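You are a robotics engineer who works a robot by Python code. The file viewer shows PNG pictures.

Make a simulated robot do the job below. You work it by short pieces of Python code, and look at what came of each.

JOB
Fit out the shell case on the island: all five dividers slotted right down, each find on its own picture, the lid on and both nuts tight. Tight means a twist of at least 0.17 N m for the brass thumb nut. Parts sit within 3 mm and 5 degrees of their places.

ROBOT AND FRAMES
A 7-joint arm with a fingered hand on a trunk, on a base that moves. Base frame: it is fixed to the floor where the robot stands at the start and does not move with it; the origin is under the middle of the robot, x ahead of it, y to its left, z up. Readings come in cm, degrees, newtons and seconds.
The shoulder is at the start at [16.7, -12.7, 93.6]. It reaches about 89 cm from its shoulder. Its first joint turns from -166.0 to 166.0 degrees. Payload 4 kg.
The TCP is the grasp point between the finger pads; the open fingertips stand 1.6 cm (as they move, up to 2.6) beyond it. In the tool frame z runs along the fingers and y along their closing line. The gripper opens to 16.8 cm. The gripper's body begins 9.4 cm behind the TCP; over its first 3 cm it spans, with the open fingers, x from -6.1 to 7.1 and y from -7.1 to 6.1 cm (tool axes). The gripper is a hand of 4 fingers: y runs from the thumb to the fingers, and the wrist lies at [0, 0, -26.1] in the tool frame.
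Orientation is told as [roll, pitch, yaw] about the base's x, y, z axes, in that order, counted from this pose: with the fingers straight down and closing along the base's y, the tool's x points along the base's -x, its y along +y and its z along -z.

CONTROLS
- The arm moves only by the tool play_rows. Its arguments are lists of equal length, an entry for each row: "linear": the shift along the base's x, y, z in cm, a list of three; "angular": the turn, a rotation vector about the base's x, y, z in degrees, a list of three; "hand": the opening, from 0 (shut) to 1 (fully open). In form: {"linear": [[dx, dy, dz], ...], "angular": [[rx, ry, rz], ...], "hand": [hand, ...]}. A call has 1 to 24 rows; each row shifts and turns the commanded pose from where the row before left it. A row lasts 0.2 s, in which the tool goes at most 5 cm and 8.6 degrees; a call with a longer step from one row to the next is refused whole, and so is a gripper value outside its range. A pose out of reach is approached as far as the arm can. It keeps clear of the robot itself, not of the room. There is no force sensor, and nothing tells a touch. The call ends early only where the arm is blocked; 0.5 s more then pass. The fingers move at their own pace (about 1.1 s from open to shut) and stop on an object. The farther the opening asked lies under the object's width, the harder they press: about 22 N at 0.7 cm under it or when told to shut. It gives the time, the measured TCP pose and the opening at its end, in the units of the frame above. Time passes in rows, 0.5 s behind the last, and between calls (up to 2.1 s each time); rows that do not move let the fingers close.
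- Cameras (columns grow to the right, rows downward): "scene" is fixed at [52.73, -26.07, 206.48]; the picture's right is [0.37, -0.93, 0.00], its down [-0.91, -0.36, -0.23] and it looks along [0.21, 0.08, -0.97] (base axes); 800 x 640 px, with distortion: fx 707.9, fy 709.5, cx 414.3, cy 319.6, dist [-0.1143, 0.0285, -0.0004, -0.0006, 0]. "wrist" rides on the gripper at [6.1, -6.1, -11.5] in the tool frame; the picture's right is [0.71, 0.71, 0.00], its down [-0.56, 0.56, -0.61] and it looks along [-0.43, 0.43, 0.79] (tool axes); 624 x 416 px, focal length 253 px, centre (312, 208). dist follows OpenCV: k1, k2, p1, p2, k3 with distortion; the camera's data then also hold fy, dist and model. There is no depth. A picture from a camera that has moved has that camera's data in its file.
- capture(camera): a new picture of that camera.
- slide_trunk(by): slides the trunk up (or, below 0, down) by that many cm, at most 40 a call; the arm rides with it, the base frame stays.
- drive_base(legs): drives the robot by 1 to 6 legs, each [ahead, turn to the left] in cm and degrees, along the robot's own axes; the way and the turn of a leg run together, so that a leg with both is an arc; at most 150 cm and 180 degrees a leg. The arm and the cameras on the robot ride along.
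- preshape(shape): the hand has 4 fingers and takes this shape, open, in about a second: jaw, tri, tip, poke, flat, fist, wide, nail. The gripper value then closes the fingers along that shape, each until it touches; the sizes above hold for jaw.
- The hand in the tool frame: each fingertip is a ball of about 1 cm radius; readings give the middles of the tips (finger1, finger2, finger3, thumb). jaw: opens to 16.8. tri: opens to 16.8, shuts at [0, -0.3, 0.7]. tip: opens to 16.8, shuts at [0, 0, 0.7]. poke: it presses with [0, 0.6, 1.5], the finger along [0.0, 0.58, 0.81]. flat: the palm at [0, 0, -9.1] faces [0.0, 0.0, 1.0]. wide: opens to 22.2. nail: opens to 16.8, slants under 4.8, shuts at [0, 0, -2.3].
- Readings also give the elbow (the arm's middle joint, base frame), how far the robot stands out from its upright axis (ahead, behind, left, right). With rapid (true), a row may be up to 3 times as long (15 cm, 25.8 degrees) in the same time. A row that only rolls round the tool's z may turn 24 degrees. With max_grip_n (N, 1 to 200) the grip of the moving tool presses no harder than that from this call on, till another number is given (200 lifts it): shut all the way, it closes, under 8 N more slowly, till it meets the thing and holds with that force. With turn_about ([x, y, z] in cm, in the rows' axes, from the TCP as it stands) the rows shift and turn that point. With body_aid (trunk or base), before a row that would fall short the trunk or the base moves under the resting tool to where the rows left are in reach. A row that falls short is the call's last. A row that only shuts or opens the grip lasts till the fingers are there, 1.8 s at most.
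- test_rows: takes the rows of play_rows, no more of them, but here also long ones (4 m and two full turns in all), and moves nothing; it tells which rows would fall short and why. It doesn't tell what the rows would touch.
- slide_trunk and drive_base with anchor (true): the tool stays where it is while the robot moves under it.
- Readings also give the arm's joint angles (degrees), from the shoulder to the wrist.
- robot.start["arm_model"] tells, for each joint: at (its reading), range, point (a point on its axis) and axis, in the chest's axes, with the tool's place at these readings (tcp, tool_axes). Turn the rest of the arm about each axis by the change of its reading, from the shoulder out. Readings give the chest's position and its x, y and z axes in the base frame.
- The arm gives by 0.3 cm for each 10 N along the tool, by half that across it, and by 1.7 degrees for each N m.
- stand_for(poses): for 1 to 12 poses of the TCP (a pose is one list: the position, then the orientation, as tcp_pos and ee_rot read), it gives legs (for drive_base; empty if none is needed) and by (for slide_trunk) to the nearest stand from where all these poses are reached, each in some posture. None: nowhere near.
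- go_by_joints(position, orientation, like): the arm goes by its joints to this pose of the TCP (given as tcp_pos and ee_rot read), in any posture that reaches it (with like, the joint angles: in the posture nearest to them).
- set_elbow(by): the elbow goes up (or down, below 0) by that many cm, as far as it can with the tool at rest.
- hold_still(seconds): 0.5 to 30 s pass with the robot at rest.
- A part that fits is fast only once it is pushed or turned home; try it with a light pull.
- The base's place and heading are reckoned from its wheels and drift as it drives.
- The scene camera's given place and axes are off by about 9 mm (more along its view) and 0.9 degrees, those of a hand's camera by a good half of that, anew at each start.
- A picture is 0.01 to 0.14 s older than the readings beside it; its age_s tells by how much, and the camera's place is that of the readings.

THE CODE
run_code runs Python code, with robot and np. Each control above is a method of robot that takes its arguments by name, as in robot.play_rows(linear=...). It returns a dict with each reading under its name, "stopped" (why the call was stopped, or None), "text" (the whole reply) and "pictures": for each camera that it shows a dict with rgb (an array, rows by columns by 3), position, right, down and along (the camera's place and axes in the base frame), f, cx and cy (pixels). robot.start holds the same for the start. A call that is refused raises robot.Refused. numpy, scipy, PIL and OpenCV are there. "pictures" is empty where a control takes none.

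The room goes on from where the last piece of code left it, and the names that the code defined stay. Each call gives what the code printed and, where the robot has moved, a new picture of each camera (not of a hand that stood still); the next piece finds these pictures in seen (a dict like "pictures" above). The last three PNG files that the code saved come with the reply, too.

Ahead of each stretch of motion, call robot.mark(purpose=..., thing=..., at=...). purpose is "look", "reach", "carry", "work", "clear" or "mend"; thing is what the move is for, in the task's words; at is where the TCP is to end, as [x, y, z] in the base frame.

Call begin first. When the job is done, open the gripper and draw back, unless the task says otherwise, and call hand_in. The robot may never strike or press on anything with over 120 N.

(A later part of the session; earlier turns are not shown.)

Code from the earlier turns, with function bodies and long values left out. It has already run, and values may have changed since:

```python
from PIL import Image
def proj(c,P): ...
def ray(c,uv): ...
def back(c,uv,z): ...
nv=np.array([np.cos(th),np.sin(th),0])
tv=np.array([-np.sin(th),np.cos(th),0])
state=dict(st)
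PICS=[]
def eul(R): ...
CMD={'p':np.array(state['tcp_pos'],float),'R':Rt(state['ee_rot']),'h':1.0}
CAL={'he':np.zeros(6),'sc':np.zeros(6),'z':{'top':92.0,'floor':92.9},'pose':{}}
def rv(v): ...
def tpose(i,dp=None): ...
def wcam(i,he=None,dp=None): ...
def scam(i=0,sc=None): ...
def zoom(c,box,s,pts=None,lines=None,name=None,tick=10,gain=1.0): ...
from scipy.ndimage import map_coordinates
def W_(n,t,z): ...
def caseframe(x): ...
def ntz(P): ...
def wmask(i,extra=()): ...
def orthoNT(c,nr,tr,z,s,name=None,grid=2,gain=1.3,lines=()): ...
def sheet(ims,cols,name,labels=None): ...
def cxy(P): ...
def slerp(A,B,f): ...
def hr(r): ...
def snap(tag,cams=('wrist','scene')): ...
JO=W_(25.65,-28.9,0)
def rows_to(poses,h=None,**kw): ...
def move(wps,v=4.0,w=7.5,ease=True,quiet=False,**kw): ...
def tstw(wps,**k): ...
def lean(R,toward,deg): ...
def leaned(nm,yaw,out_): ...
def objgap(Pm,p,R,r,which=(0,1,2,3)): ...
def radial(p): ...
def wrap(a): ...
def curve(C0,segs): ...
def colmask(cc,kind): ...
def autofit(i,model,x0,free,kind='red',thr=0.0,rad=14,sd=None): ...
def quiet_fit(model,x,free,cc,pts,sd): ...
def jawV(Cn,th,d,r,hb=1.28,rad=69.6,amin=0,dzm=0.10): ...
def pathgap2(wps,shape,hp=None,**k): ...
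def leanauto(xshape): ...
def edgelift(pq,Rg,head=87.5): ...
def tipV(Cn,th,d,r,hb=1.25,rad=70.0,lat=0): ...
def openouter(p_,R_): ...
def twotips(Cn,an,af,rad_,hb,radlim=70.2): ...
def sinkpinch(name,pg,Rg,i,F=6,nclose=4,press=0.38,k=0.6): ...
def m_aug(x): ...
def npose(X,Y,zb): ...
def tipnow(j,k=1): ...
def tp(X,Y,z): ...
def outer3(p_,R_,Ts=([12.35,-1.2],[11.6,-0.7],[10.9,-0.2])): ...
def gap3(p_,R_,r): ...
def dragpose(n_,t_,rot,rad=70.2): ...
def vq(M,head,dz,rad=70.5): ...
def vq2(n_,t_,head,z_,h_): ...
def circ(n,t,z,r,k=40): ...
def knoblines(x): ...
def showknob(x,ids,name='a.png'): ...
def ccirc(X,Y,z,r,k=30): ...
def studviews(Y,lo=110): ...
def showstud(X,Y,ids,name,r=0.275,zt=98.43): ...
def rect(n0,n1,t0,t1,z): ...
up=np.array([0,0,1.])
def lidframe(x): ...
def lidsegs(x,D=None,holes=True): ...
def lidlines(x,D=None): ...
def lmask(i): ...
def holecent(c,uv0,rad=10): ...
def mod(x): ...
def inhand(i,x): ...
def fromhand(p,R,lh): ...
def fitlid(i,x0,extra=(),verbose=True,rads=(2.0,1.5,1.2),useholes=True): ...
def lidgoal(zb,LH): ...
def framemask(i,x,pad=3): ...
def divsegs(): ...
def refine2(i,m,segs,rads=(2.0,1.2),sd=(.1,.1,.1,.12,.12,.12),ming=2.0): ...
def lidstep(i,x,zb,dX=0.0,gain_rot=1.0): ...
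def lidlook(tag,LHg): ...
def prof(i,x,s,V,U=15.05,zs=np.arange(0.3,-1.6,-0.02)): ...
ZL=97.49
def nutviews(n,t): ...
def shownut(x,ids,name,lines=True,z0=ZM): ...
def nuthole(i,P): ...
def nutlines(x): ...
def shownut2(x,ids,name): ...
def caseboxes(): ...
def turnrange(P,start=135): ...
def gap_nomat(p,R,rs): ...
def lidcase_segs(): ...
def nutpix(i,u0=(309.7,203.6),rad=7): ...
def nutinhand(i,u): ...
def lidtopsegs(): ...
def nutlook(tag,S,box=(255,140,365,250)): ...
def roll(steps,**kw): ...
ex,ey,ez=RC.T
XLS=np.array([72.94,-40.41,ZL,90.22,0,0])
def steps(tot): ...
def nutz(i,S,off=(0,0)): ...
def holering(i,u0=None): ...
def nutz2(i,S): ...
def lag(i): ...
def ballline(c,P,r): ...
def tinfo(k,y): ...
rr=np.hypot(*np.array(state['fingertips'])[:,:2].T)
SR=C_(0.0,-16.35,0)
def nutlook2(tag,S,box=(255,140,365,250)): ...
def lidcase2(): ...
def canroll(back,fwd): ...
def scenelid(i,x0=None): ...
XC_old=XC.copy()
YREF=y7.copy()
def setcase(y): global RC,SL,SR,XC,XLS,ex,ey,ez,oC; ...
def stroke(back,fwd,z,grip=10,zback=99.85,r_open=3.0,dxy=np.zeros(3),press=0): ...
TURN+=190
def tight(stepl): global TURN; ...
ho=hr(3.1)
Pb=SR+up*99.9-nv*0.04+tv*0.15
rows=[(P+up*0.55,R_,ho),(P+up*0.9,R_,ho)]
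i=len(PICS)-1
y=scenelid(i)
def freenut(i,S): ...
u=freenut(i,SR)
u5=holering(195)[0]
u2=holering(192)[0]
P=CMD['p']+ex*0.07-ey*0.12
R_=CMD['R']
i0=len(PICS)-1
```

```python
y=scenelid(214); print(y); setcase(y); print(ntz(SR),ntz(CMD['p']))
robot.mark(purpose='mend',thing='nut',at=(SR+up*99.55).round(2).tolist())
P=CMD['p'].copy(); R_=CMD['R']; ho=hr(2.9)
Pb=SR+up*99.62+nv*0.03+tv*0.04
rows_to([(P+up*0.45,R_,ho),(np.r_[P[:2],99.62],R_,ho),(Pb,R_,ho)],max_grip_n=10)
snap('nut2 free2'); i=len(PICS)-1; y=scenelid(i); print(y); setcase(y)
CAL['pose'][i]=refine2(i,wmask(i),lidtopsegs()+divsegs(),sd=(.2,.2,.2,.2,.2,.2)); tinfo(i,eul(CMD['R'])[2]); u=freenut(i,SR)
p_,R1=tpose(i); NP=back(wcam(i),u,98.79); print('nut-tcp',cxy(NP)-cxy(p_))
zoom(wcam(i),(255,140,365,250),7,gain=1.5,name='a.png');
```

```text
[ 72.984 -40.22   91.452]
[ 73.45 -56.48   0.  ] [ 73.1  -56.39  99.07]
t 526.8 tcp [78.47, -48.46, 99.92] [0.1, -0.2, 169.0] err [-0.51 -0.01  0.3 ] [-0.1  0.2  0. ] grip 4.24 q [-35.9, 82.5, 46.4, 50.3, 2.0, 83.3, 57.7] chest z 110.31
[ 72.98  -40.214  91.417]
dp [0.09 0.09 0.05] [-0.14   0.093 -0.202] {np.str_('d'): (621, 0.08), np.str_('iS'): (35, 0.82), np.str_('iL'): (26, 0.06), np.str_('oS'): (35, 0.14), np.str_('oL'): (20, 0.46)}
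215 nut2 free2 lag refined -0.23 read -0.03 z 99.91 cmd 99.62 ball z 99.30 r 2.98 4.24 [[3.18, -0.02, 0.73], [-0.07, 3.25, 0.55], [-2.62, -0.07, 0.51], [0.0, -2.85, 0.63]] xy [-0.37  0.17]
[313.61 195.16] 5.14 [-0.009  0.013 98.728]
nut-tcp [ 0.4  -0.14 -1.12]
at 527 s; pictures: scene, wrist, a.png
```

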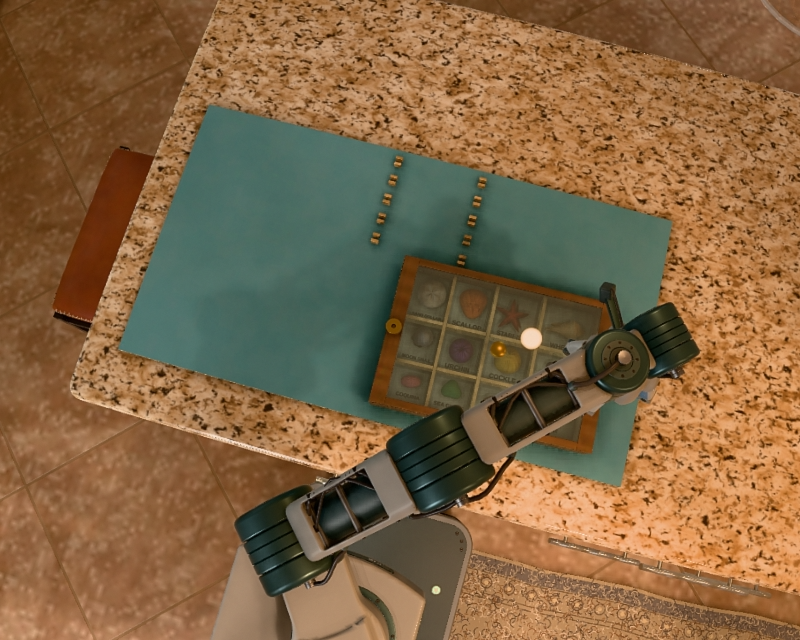

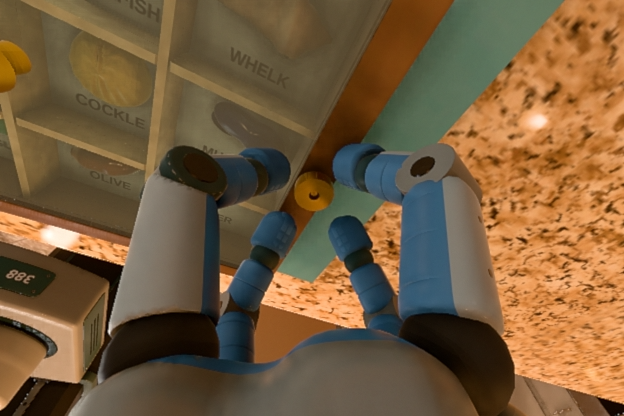

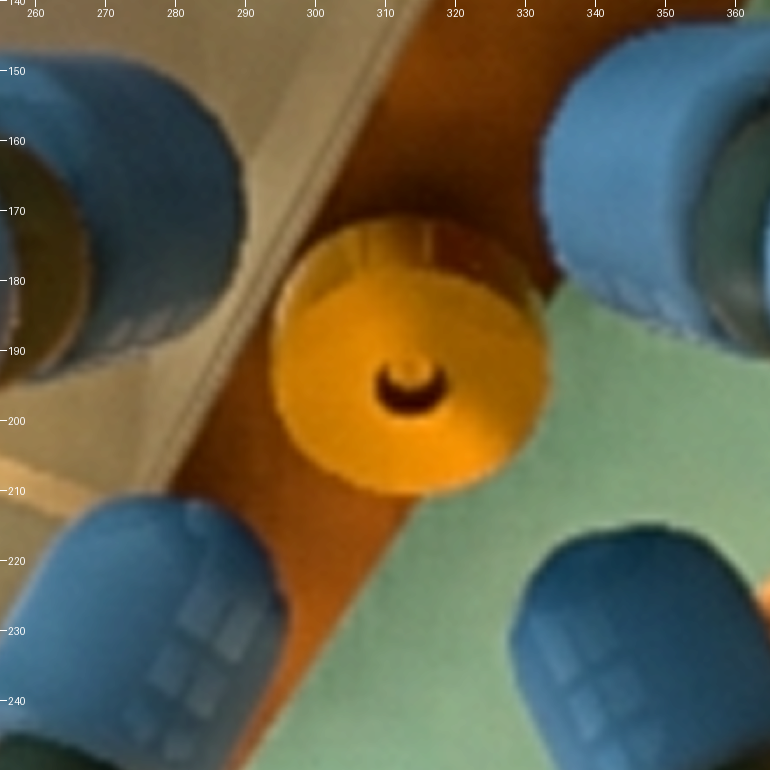

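```python
snap('nut2 free3'); i=len(PICS)-1; y=scenelid(i); print(y); setcase(y)
CAL['pose'][i]=refine2(i,wmask(i),lidtopsegs()+divsegs(),sd=(.2,.2,.2,.2,.2,.2)); tinfo(i,eul(CMD['R'])[2]); u=freenut(i,SR)
p_,R1=tpose(i); NP=back(wcam(i),u,98.76); print('nut-tcp',cxy(NP)-cxy(p_),ntz(p_),ntz(CMD['p']),PICS[i]['state']['text'])
```

```text
[ 72.98  -40.213  91.422]
dp [0.09 0.09 0.05] [-0.138  0.093 -0.198] {np.str_('d'): (622, 0.08), np.str_('iS'): (36, 0.82), np.str_('iL'): (26, 0.07), np.str_('oS'): (34, 0.14), np.str_('oL'): (20, 0.44)}
216 nut2 free3 lag refined -0.23 read -0.03 z 99.91 cmd 99.62 ball z 99.30 r 2.98 4.24 [[3.18, -0.02, 0.73], [-0.07, 3.25, 0.55], [-2.62, -0.07, 0.51], [0.0, -2.85, 0.63]] xy [-0.37  0.17]
[313.64 195.12] 5.17 [-0.008  0.011 98.723]
nut-tcp [ 0.39 -0.15 -1.15] [ 73.06 -56.31  99.91] [ 73.48 -56.44  99.62] time_s: 526.8
tcp_pos: [78.47, -48.46, 99.92]
ee_rot: [0.1, -0.2, 169.0]
grip_width: 4.24
shape: jaw
fingertips: [[3.18, -0.02, 0.73], [-0.07, 3.25, 0.55], [-2.62, -0.07, 0.51], [0.0, -2.85, 0.63]]
joint angles: [-35.9, 82.5, 46.4, 50.3, 2.0, 83.3, 57.7]
elbow: [57.08, -29.15, 125.65]
joints allow a turn about the tool's z of: [180.0, -230.0]
trunk travel left (down, up): [-58.7, 0.3]
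robot x, y, heading: [22.57, -26.68, 5.6]
stands out: [63.9, 26.1, 26.7, 35.0]
chest position: [22.55, -26.48, 110.31]
chest axes: [[0.9956, 0.0936, 0.0], [-0.0936, 0.9956, -0.0001], [0.0, 0.0001, 1.0]]
at 527 s; pictures: none, as the robot has not moved
```

```python
R_=CMD['R']; P=CMD['p']+ex*0.33-ey*0.12-up*0.28
rows_to([(CMD['p']*0.4+P*0.6,R_,hr(2.8)),(P,R_,hr(2.75)),(P,R_,hr(2.75))])
def check(tag,free=False):
    snap(tag); i=len(PICS)-1; y=scenelid(i); print(y); setcase(y)
    CAL['pose'][i]=refine2(i,wmask(i),lidtopsegs()+divsegs(),sd=(.2,.2,.2,.2,.2,.2)); tinfo(i,eul(CMD['R'])[2])
    if free: u=freenut(i,SR); print('nut-tcp',cxy(back(wcam(i),u,98.76))-cxy(tpose(i)[0]))
    zoom(wcam(i),(255,140,365,250),7,gain=1.5,name='a.png'); return i
i=check('nut2 centred',True)
```

```text
t 527.9 tcp [78.89, -48.4, 99.51] [0.1, -0.2, 169.0] err [-0.43  0.13  0.17] [-0.1  0.2  0. ] grip 3.67 q [-35.4, 81.8, 46.9, 50.0, 1.9, 83.1, 58.0] chest z 110.31
[ 72.981 -40.212  91.433]
dp [-0.04 -0.02  0.1 ] [-0.097  0.042 -0.179] {np.str_('d'): (639, 0.08), np.str_('iS'): (30, 0.76), np.str_('iL'): (24, 0.07), np.str_('oS'): (36, 0.06), np.str_('oL'): (20, 0.45)}
217 nut2 centred lag refined -0.21 read -0.03 z 99.62 cmd 99.34 ball z 99.06 r 2.63 3.67 [[2.58, -0.03, 0.58], [0.04, 2.59, 0.52], [-2.62, -0.07, 0.51], [-0.03, -2.74, 0.62]] xy [-0.04  0.05]
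[309.44 200.95] 5.19 [-0.009  0.014 98.715]
nut-tcp [ 0.06 -0.02 -0.86]
at 528 s; pictures: scene, wrist, a.png
```

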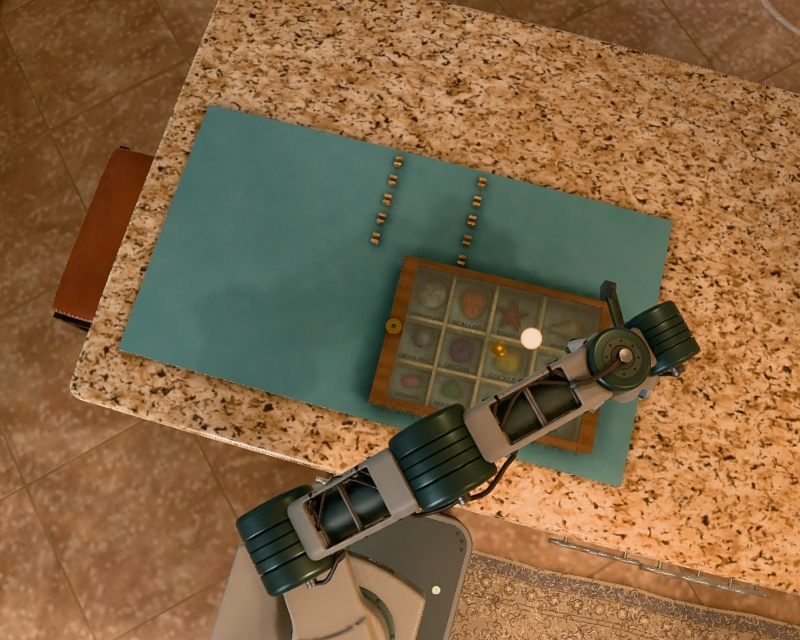

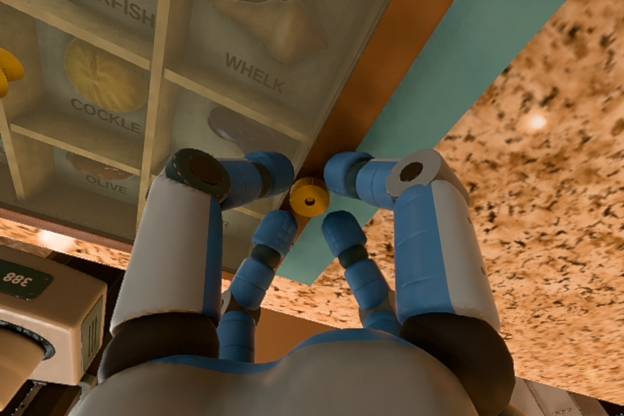

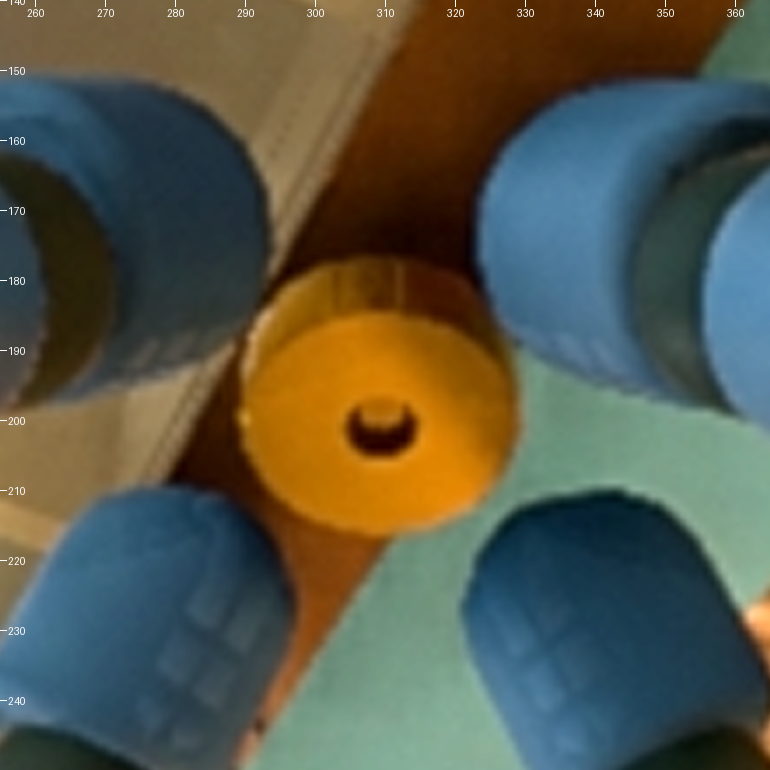

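```python
robot.mark(purpose='work',thing='nut',at=(SR+up*99.4).round(2).tolist())
R_=CMD['R']; P=CMD['p']-up*0.17
rows_to([(P,R_,hr(2.75)),(P,R_,0.0)],max_grip_n=10)
i=check('nut2 grip10')
```

```text
t 529.2 tcp [78.98, -48.46, 99.58] [0.1, -0.1, 169.0] err [-0.34  0.07  0.41] [-0.1  0.1  0. ] grip 1.63 q [-35.3, 81.9, 47.0, 50.0, 1.6, 83.0, 58.3] chest z 110.31
[ 72.981 -40.223  91.427]
dp [-0.1   0.04 -0.03] [-0.095  0.082 -0.229] {np.str_('d'): (676, 0.09), np.str_('iS'): (33, 0.78), np.str_('iL'): (28, 0.05), np.str_('oS'): (40, 0.07), np.str_('oL'): (24, 0.4)}
218 nut2 grip10 lag refined -0.26 read -0.03 z 99.52 cmd 99.17 ball z 98.82 r 1.97 1.63 [[2.05, 0.02, 0.73], [0.04, 1.99, 0.72], [-1.76, 0.02, 0.64], [-0.02, -2.07, 0.7]] xy [-0.07  0.03]
at 529 s; pictures: scene, wrist, a.png
```

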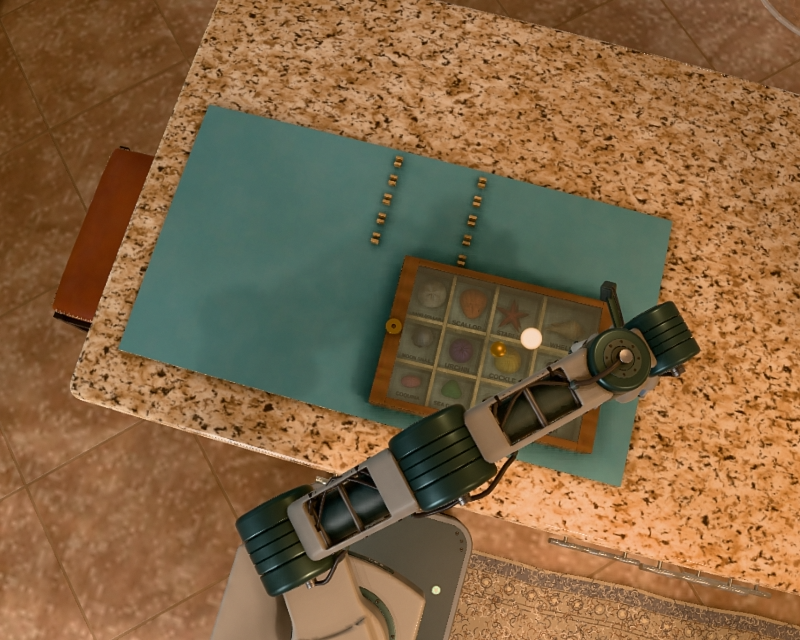

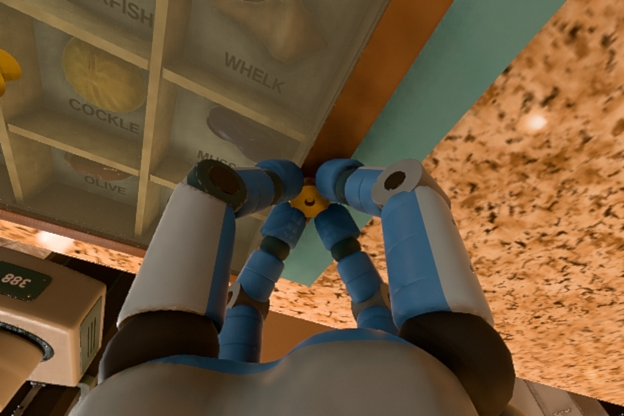

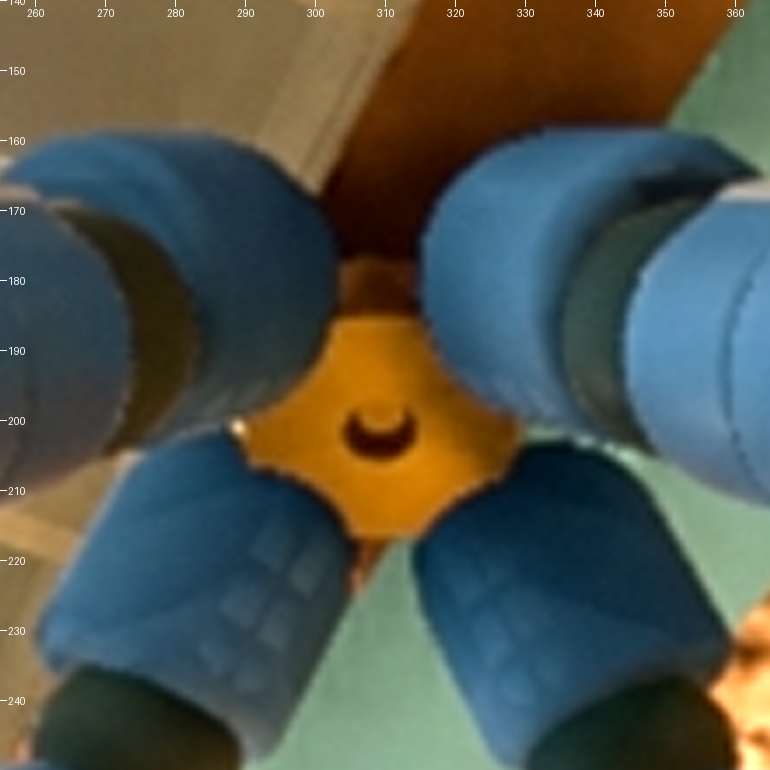

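```python
R_=CMD['R']; P=CMD['p']-up*0.38; rows=[(CMD['p']-up*0.2,R_),(P,R_)]
for s in (10,22,22,16): R_=rv(R_[:,2]*s)@R_; rows.append((P,R_))
rows_to(rows,max_grip_n=200); TURN+=70
i=check('nut2 tight')
```

```text
t 530.9 tcp [78.75, -48.44, 99.33] [-0.1, -0.2, 98.9] err [-0.57  0.09  0.54] [ 0.2 -0.1 -0.1] grip 1.66 q [-36.6, 83.7, 48.3, 48.2, -0.8, 83.6, 130.1] chest z 110.33
[ 72.99  -40.298  91.279]
dp [ 0.23 -0.09  0.02] [-0.023  0.241  0.14 ] {np.str_('d'): (356, 0.15), np.str_('iS'): (78, 0.16), np.str_('iL'): (109, 0.36), np.str_('oS'): (38, 0.12), np.str_('oL'): (80, 0.39)}
219 nut2 tight lag refined 0.05 read -0.09 z 99.36 cmd 98.79 ball z 98.82 r 1.55 1.66 [[1.62, -0.04, 0.52], [0.01, 1.53, 0.48], [-1.5, -0.01, 0.53], [0.02, -1.54, 0.65]] xy [0.09 0.03]
at 531 s; pictures: scene, wrist, a.png
```

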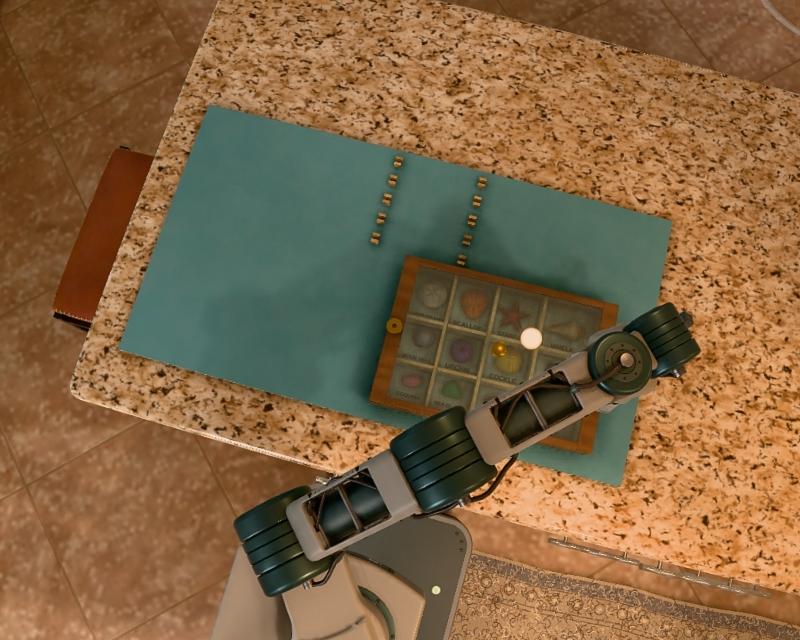

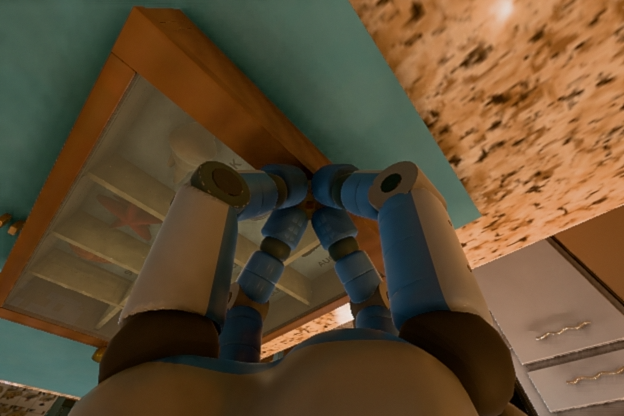

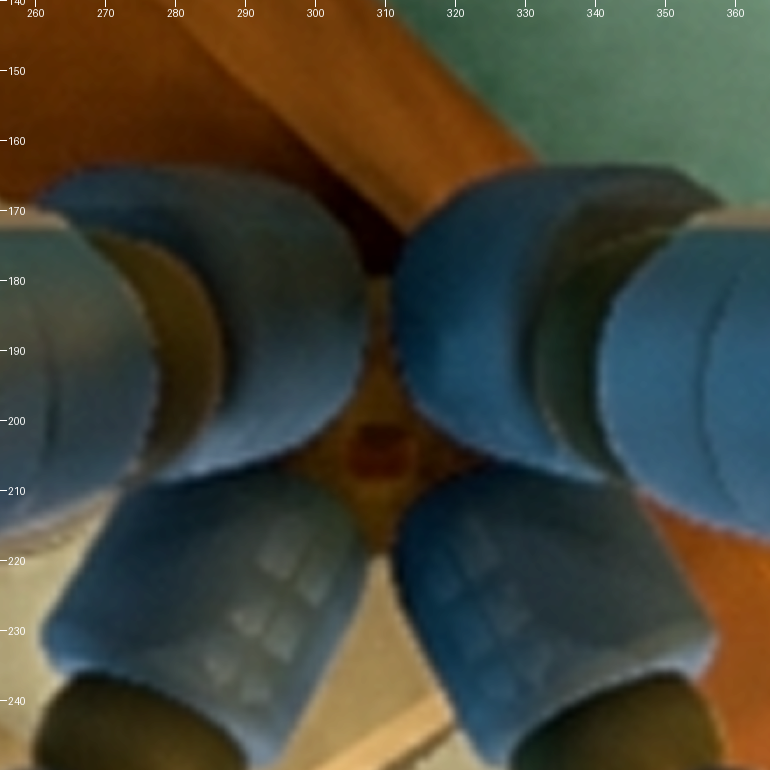

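```python
def crescent(i,u):
    c=wcam(i); im=c['rgb'][...,0].astype(float); vs=np.arange(u[1]-6,u[1]+8,0.05)
    pr=np.mean([map_coordinates(im,[vs,np.full_like(vs,u[0]+d)],order=3) for d in (-1,0,1)],0)
    g=np.gradient(pr); k0=np.argmin(pr[(vs>u[1]-0.5)&(vs<u[1]+4)])+np.argmax(vs>u[1]-0.5)
    def cen(sign,lo,hi):
        w=np.clip(sign*g,0,None)*((vs>lo)&(vs<hi)); w=np.clip(w-0.4*w.max(),0,None); return (w*vs).sum()/w.sum()
    a=cen(-1,u[1]-2.2,vs[k0]); b=cen(1,vs[k0],u[1]+6.5)
    # pixels per cm of depth under the nut's top
    P=back(c,u,98.8); k=(proj(c,P)-proj(c,P-up*0.4))[0,1]/0.4; s=abs(proj(c,P)-proj(c,P+(P-c['position'])*[1,1,0]/np.hypot(*(P-c['position'])[:2])*0.1))[0,1]/0.1
    return round(b-a,2),round((b-a-0.05*s)/k,3)
for k,u0,tn in ((192,None,1335),(193,None,1335),(194,(309.8,202.6),1500),(195,None,1660),(198,(308.6,205.8),1730),(199,(308.6,186.8),1730),(209,None,1315),(210,(307.3,207.3),1315),(211,(307.6,207.7),1505),(213,(310.9,198.7),1540),(215,(313.6,195.2),1540),(217,(309.4,201),1540),(218,(309.3,201.5),1540),(219,(309.2,204.5),1610)):
    u=np.array(u0) if u0 is not None else holering(k)[0]
    print(k,tn,crescent(k,u),'model',round(99.24-tn/3600-98.43,3))
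```

```text
192 1335 (np.float64(4.75), np.float64(0.426)) model 0.439
193 1335 (np.float64(4.76), np.float64(0.429)) model 0.439
194 1500 (np.float64(3.89), np.float64(0.341)) model 0.393
195 1660 (np.float64(4.42), np.float64(0.396)) model 0.349
198 1730 (np.float64(4.41), np.float64(0.388)) model 0.329
199 1730 (np.float64(3.73), np.float64(0.39)) model 0.329
209 1315 (np.float64(4.85), np.float64(0.443)) model 0.445
210 1315 (np.float64(4.86), np.float64(0.425)) model 0.445
211 1505 (np.float64(4.42), np.float64(0.385)) model 0.392
213 1540 (np.float64(4.11), np.float64(0.376)) model 0.382
215 1540 (np.float64(3.86), np.float64(0.35)) model 0.382
217 1540 (np.float64(4.15), np.float64(0.369)) model 0.382
218 1540 (np.float64(3.94), np.float64(0.344)) model 0.382
code359:6: RuntimeWarning: invalid value encountered in scalar divide
  w=np.clip(sign*g,0,None)*((vs>lo)&(vs<hi)); w=np.clip(w-0.4*w.max(),0,None); return (w*vs).sum()/w.sum()
219 1610 (np.float64(nan), np.float64(nan)) model 0.363
at 531 s; pictures: none, as the robot has not moved
```

```python
def corlag(i):
    p_,R_=tpose(i); p1,R1=PICS[i]['tp']; d=p_-JO; d[2]=0; tg=np.cross(up,d)/np.linalg.norm(d); e=(p1-PICS[i]['cmd'])@tg
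    return round(float(e),2)
roll([6]); TURN+=6
i=check('nut2 tight b'); print('tangential error',corlag(219),corlag(i))
```

```text
t 531.7 tcp [78.7, -48.48, 99.32] [0.0, 0.1, 93.1] err [-0.62  0.05  0.53] [-0.1 -0.   0.1] grip 1.61 q [-36.6, 83.6, 48.5, 47.9, -0.2, 83.6, 135.6] chest z 110.37
[ 73.006 -40.317  91.152]
dp [ 0.38 -0.12  0.14] [-0.066  0.273  0.204] {np.str_('d'): (275, 0.1), np.str_('iS'): (69, 0.1), np.str_('iL'): (112, 0.22), np.str_('oS'): (31, 0.21), np.str_('oL'): (63, 0.52)}
220 nut2 tight b lag refined 0.25 read 0.05 z 99.46 cmd 98.79 ball z 98.87 r 1.51 1.61 [[1.48, 0.07, 0.7], [0.01, 1.53, 0.48], [-1.5, -0.01, 0.53], [0.02, -1.54, 0.65]] xy [ 0.21 -0.05]
tangential error -0.17 -0.26
at 532 s; pictures: scene, wrist, a.png
```

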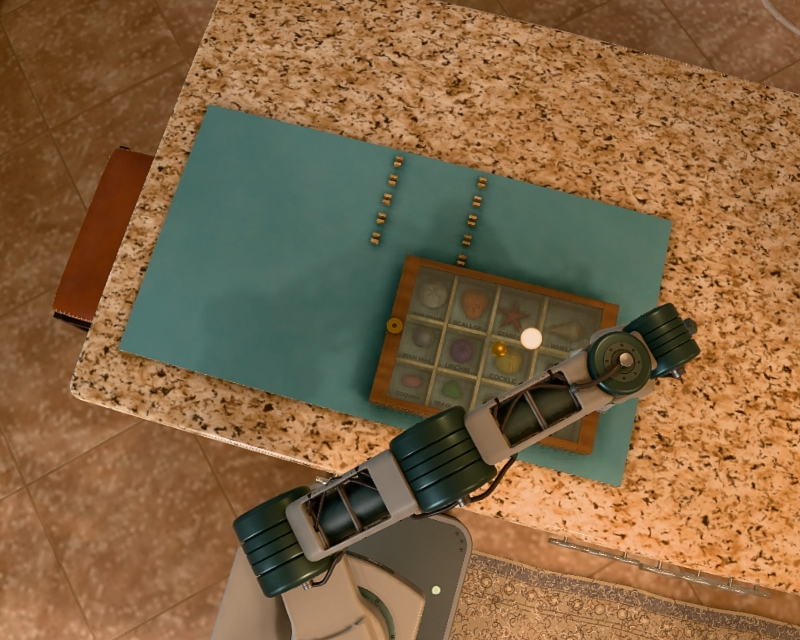

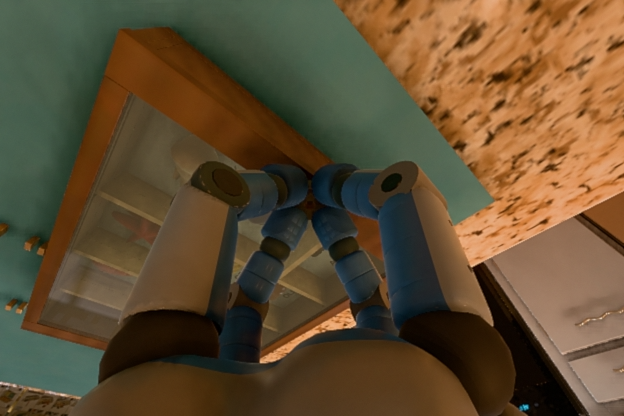

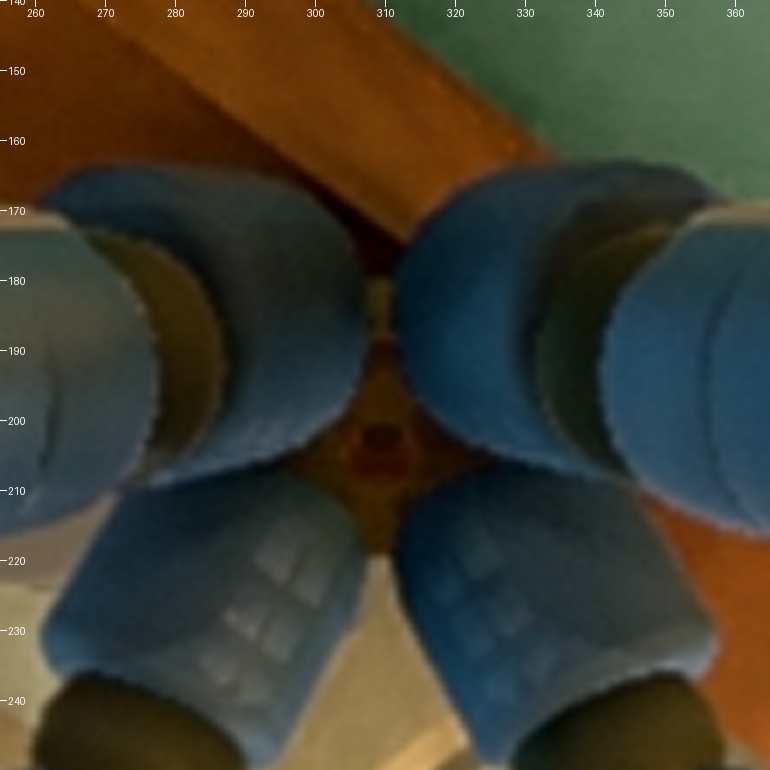

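```python
R_=CMD['R']; P=CMD['p']-up*0.28-nv*0.3; rows=[(P,R_)]
for s in (14,16): R_=rv(R_[:,2]*s)@R_; rows.append((P,R_))
rows_to(rows); TURN+=30
i=check('nut2 tight c'); print('tangential error',corlag(i))
```

```text
t 533.1 tcp [78.52, -48.03, 99.79] [0.1, -0.4, 63.3] err [-0.5   0.53  1.28] [ 0.4 -0.1  0.3] grip 1.71 q [-37.0, 84.6, 48.0, 48.1, -3.5, 84.2, 167.9] chest z 110.23
[ 72.969 -40.402  90.829]
dp [ 0.15 -0.02 -0.09] [0.05  0.151 0.07 ] {np.str_('iS'): (11, 0.04), np.str_('d'): (231, 0.12), np.str_('iL'): (22, 0.52), np.str_('oL'): (29, 0.09)}
221 nut2 tight c lag refined 0.38 read 0.32 z 99.66 cmd 98.51 ball z 99.24 r 1.41 1.71 [[1.94, -0.04, 0.62], [-0.04, 1.03, 0.2], [-0.83, 0.03, 0.18], [-0.02, -1.82, 0.67]] xy [0.02 0.64]
tangential error 0.28
at 533 s; pictures: scene, wrist, a.png
```

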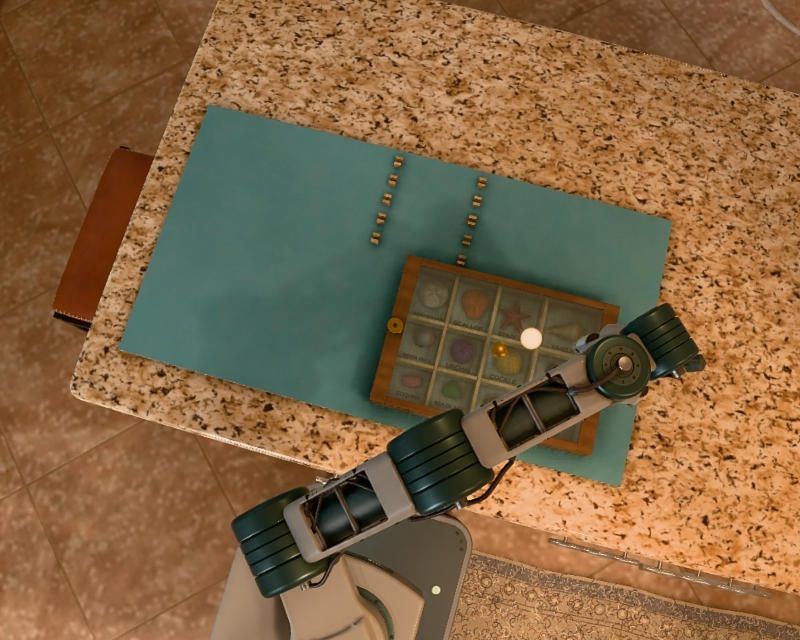

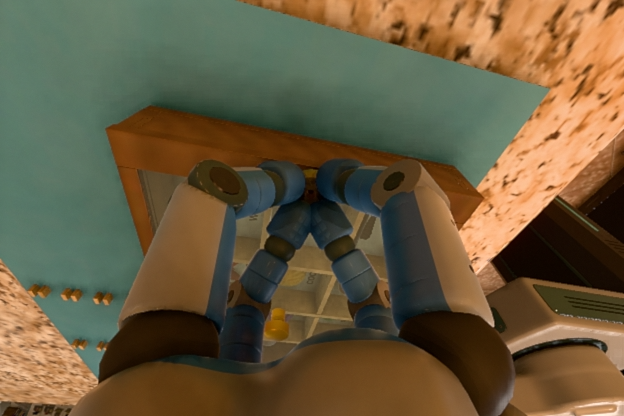

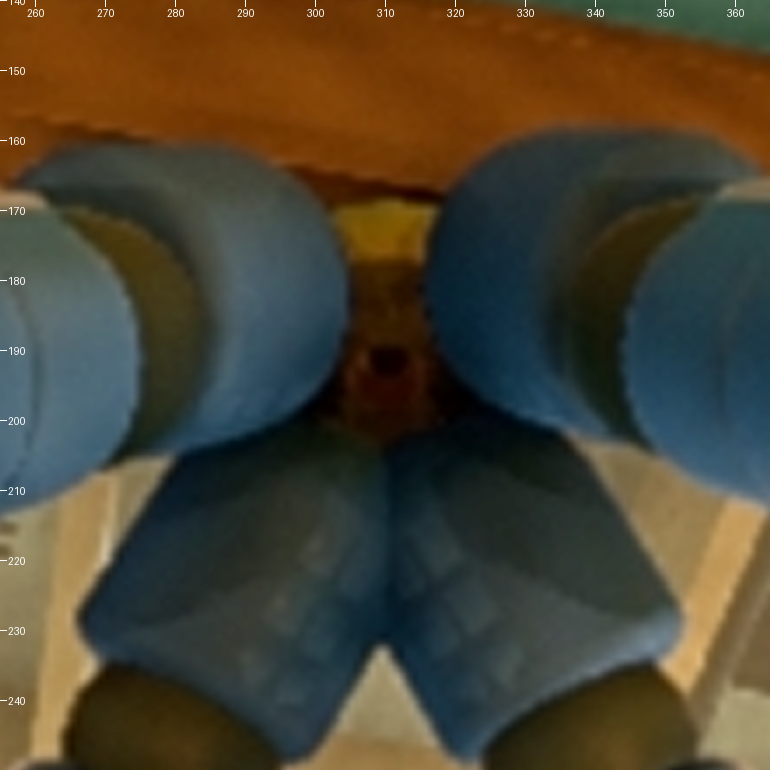

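```python
robot.mark(purpose='clear',thing='nut',at=(SR+up*101.6).round(2).tolist())
P=CMD['p'].copy(); R_=CMD['R']; ho=hr(3.6)
rows_to([(np.r_[P[:2],99.55],R_,ho),(np.r_[P[:2],99.9],R_,ho),(np.r_[P[:2],100.7],R_,ho),(np.r_[P[:2],101.6],R_,ho)])
i=check('nut2 released',True)
u=holering(i,proj(wcam(i),SR+up*98.8)[0])[0]; print(crescent(i,u))
u9=holering(199,(308.6,186.8))[0]
sheet([zoom(wcam(k),(uu[0]-26,uu[1]-29,uu[0]+26,uu[1]+23),11,gain=1.8,tick=1000) for k,uu in ((i,u),(199,u9))],2,'a.png',labels=[i,199])
```

```text
t 534.4 tcp [78.5, -48.59, 101.89] [0.2, -0.3, 62.9] err [-0.52 -0.03  0.29] [ 0.4  0.  -0.1] grip 5.47 q [-31.8, 79.1, 42.7, 52.4, -1.4, 85.1, 166.7] chest z 110.03
[ 72.974 -40.398  90.818]
dp [ 0.16  0.09 -0.12] [ 0.036  0.056 -0.001] {np.str_('d'): (200, 0.09), np.str_('iS'): (3, 0.83), np.str_('oL'): (10, 0.14)}
222 nut2 released lag refined -0.14 read -0.13 z 101.71 cmd 101.60 ball z 101.13 r 3.58 5.47 [[3.6, 0.06, 0.68], [-0.05, 3.48, 0.53], [-3.53, -0.04, 0.54], [0.05, -3.7, 0.55]] xy [-0.1   0.22]
[307.29 181.32] 4.77 [ 0.041  0.012 98.901]
nut-tcp [ 0.13 -0.12 -2.95]
(np.float64(3.85), np.float64(0.416))
at 534 s; pictures: scene, wrist, a.png
```

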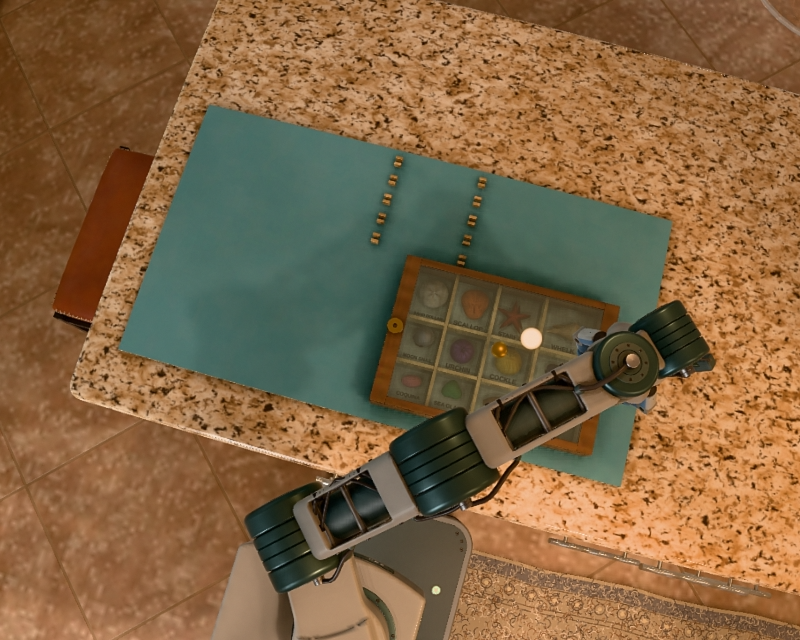

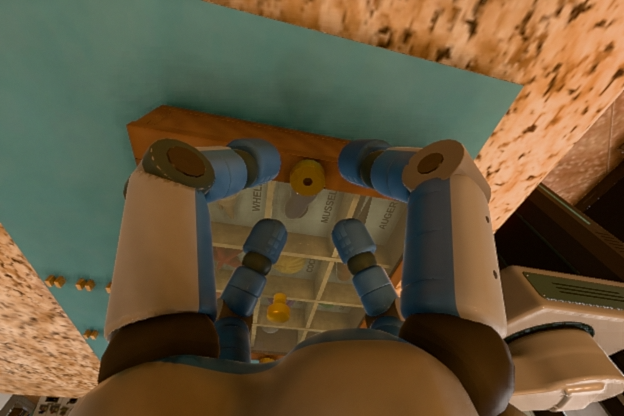

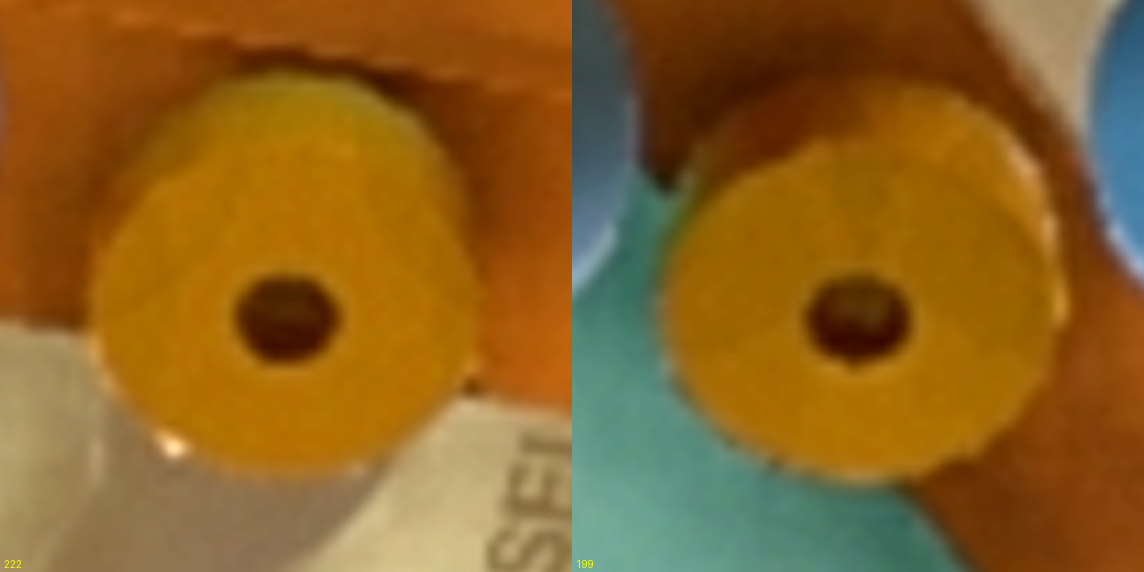

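```python
ims=[];lab=[]
def sl_at(k):
    y=scenelid(k,[72.85,-40.35,90.9]); d=np.array(y)-YREF; X=XC_old.copy(); X[:3]+=d; o,R=caseframe(X); return o+R@np.array([0.01,16.36,0])
for k in range(203,223):
    S=sl_at(k); c=wcam(k); P=S+up*98.2; q=(P-c['position'])@c['along']
    if q<3: continue
    uv=proj(c,P)[0]
    if 12<uv[0]<612 and 12<uv[1]<404 and not wmask(k)[int(uv[1]),int(uv[0])]:
        s=253*2.6/q; n_,t_=ntz(S)[:2]
        for L in (None,nutlines([n_,t_,98.83,1.2,.9,ZL,.8])): ims.append(zoom(c,(uv[0]-s,uv[1]-s,uv[0]+s,uv[1]+s),190/s,gain=2.2,tick=1000,lines=L)); lab.append(k)
print(lab); sheet(ims[:12],4,'a.png',labels=lab[:12])
# the second nut on the mat from the same kind of angle
ims=[];lab=[]
for k in (185,186,187,189,127,46):
    c=wcam(k); n_,t_=(61.4,17.57) if k>180 else (91.58,-26.14); P=W_(n_,t_,93.4); q=(P-c['position'])@c['along']; uv=proj(c,P)[0]; s=253*2.6/q
    for L in (None,nutlines([n_,t_,94.02,1.2,.9,92.68,.8])): ims.append(zoom(c,(uv[0]-s,uv[1]-s,uv[0]+s,uv[1]+s),190/s,gain=2.0,tick=1000,lines=L)); lab.append(k)
sheet(ims[4:],4,'b.png',labels=lab[4:])
```

```text
[211, 211]
at 534 s; pictures: a.png, b.png
```

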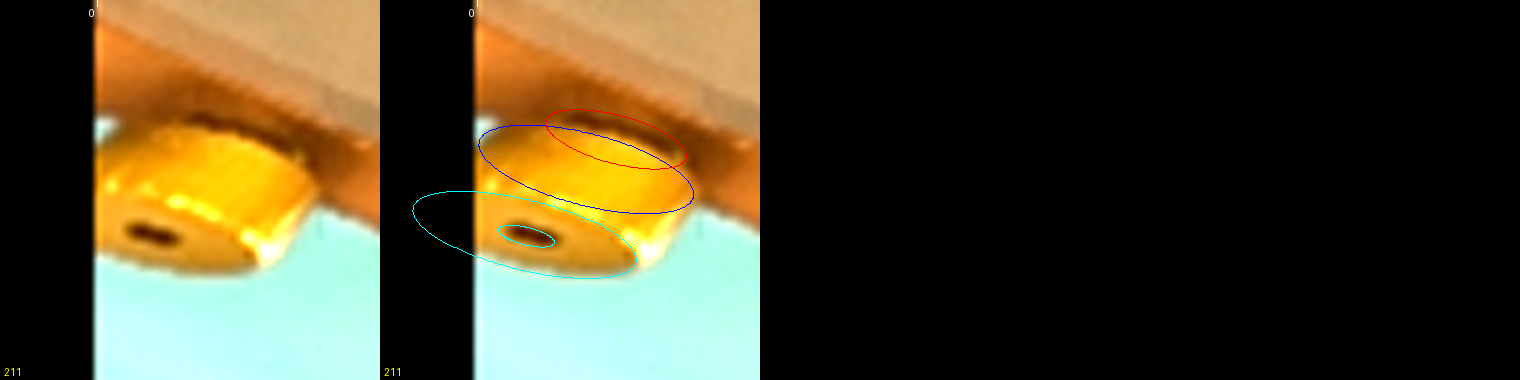

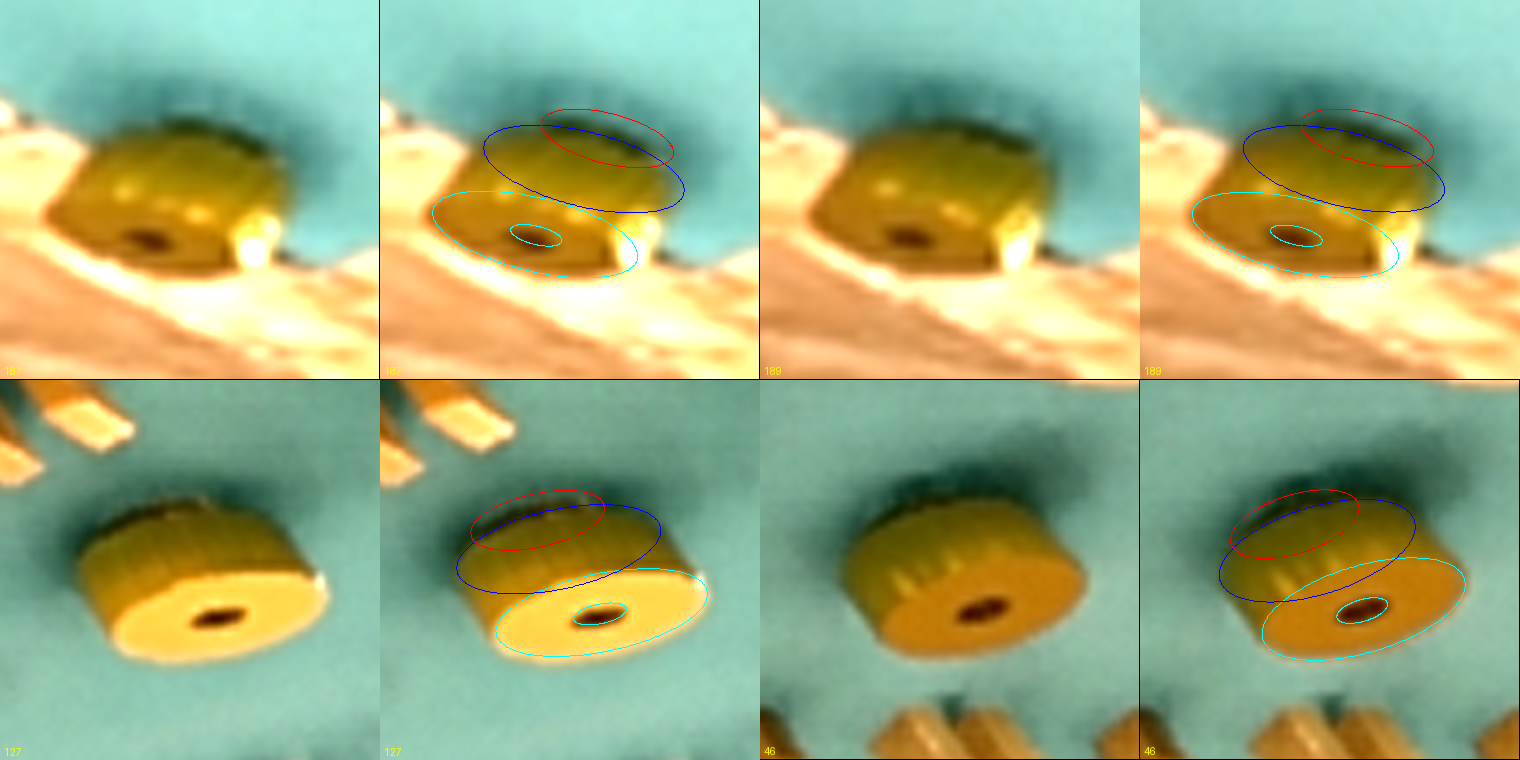

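```python
PE=W_(60,-69,112); robot.mark(purpose='clear',thing='shell case',at=PE.round(2).tolist())
R_a=CMD['R']; R_b=rv(up*20)@R_a; p0=CMD['p'].copy()
wps=[(p0+up*4-nv*1.5-tv*1.5,slerp(R_a,R_b,.25),0.6,3.0),(PE,R_b,1.0)]
g=pathgap2(wps,'jaw'); print(g,tstw(wps)); assert min(g)>0.8
move(wps)
snap('final'); i=len(PICS)-1; y=scenelid(i); print(y,state['grip_width']); setcase(y)
orthoNT(scam(i),(58,88),(-61,-20),95.0,30,'a.png',grid=100,gain=1.5)
A=Image.fromarray(PICS[0]['scene']['rgb']); B=Image.fromarray(PICS[i]['scene']['rgb']); sheet([A,B],2,'b.png')
orthoNT(scam(i),(58,88),(-61,-20),ZL,30,'c.png',grid=100,gain=1.4,lines=lidlines(XLS));
```

```text
[2.9, 4.6, 6.3, 7.7, 9.8, 11.2, 12.3] (7, 'every row is in reach')
t 536.2 tcp [66.51, -62.17, 112.29] [-0.1, -0.3, 83.0] err [-0.37  0.18  0.29] [ 0.3 -0.1 -0. ] grip 16.63 q [-3.4, 69.6, 31.1, 51.0, 1.6, 98.1, 124.6] chest z 110.18
[ 72.979 -40.361  90.84 ] 16.63
at 536 s; pictures: scene, wrist, a.png, b.png, c.png
```

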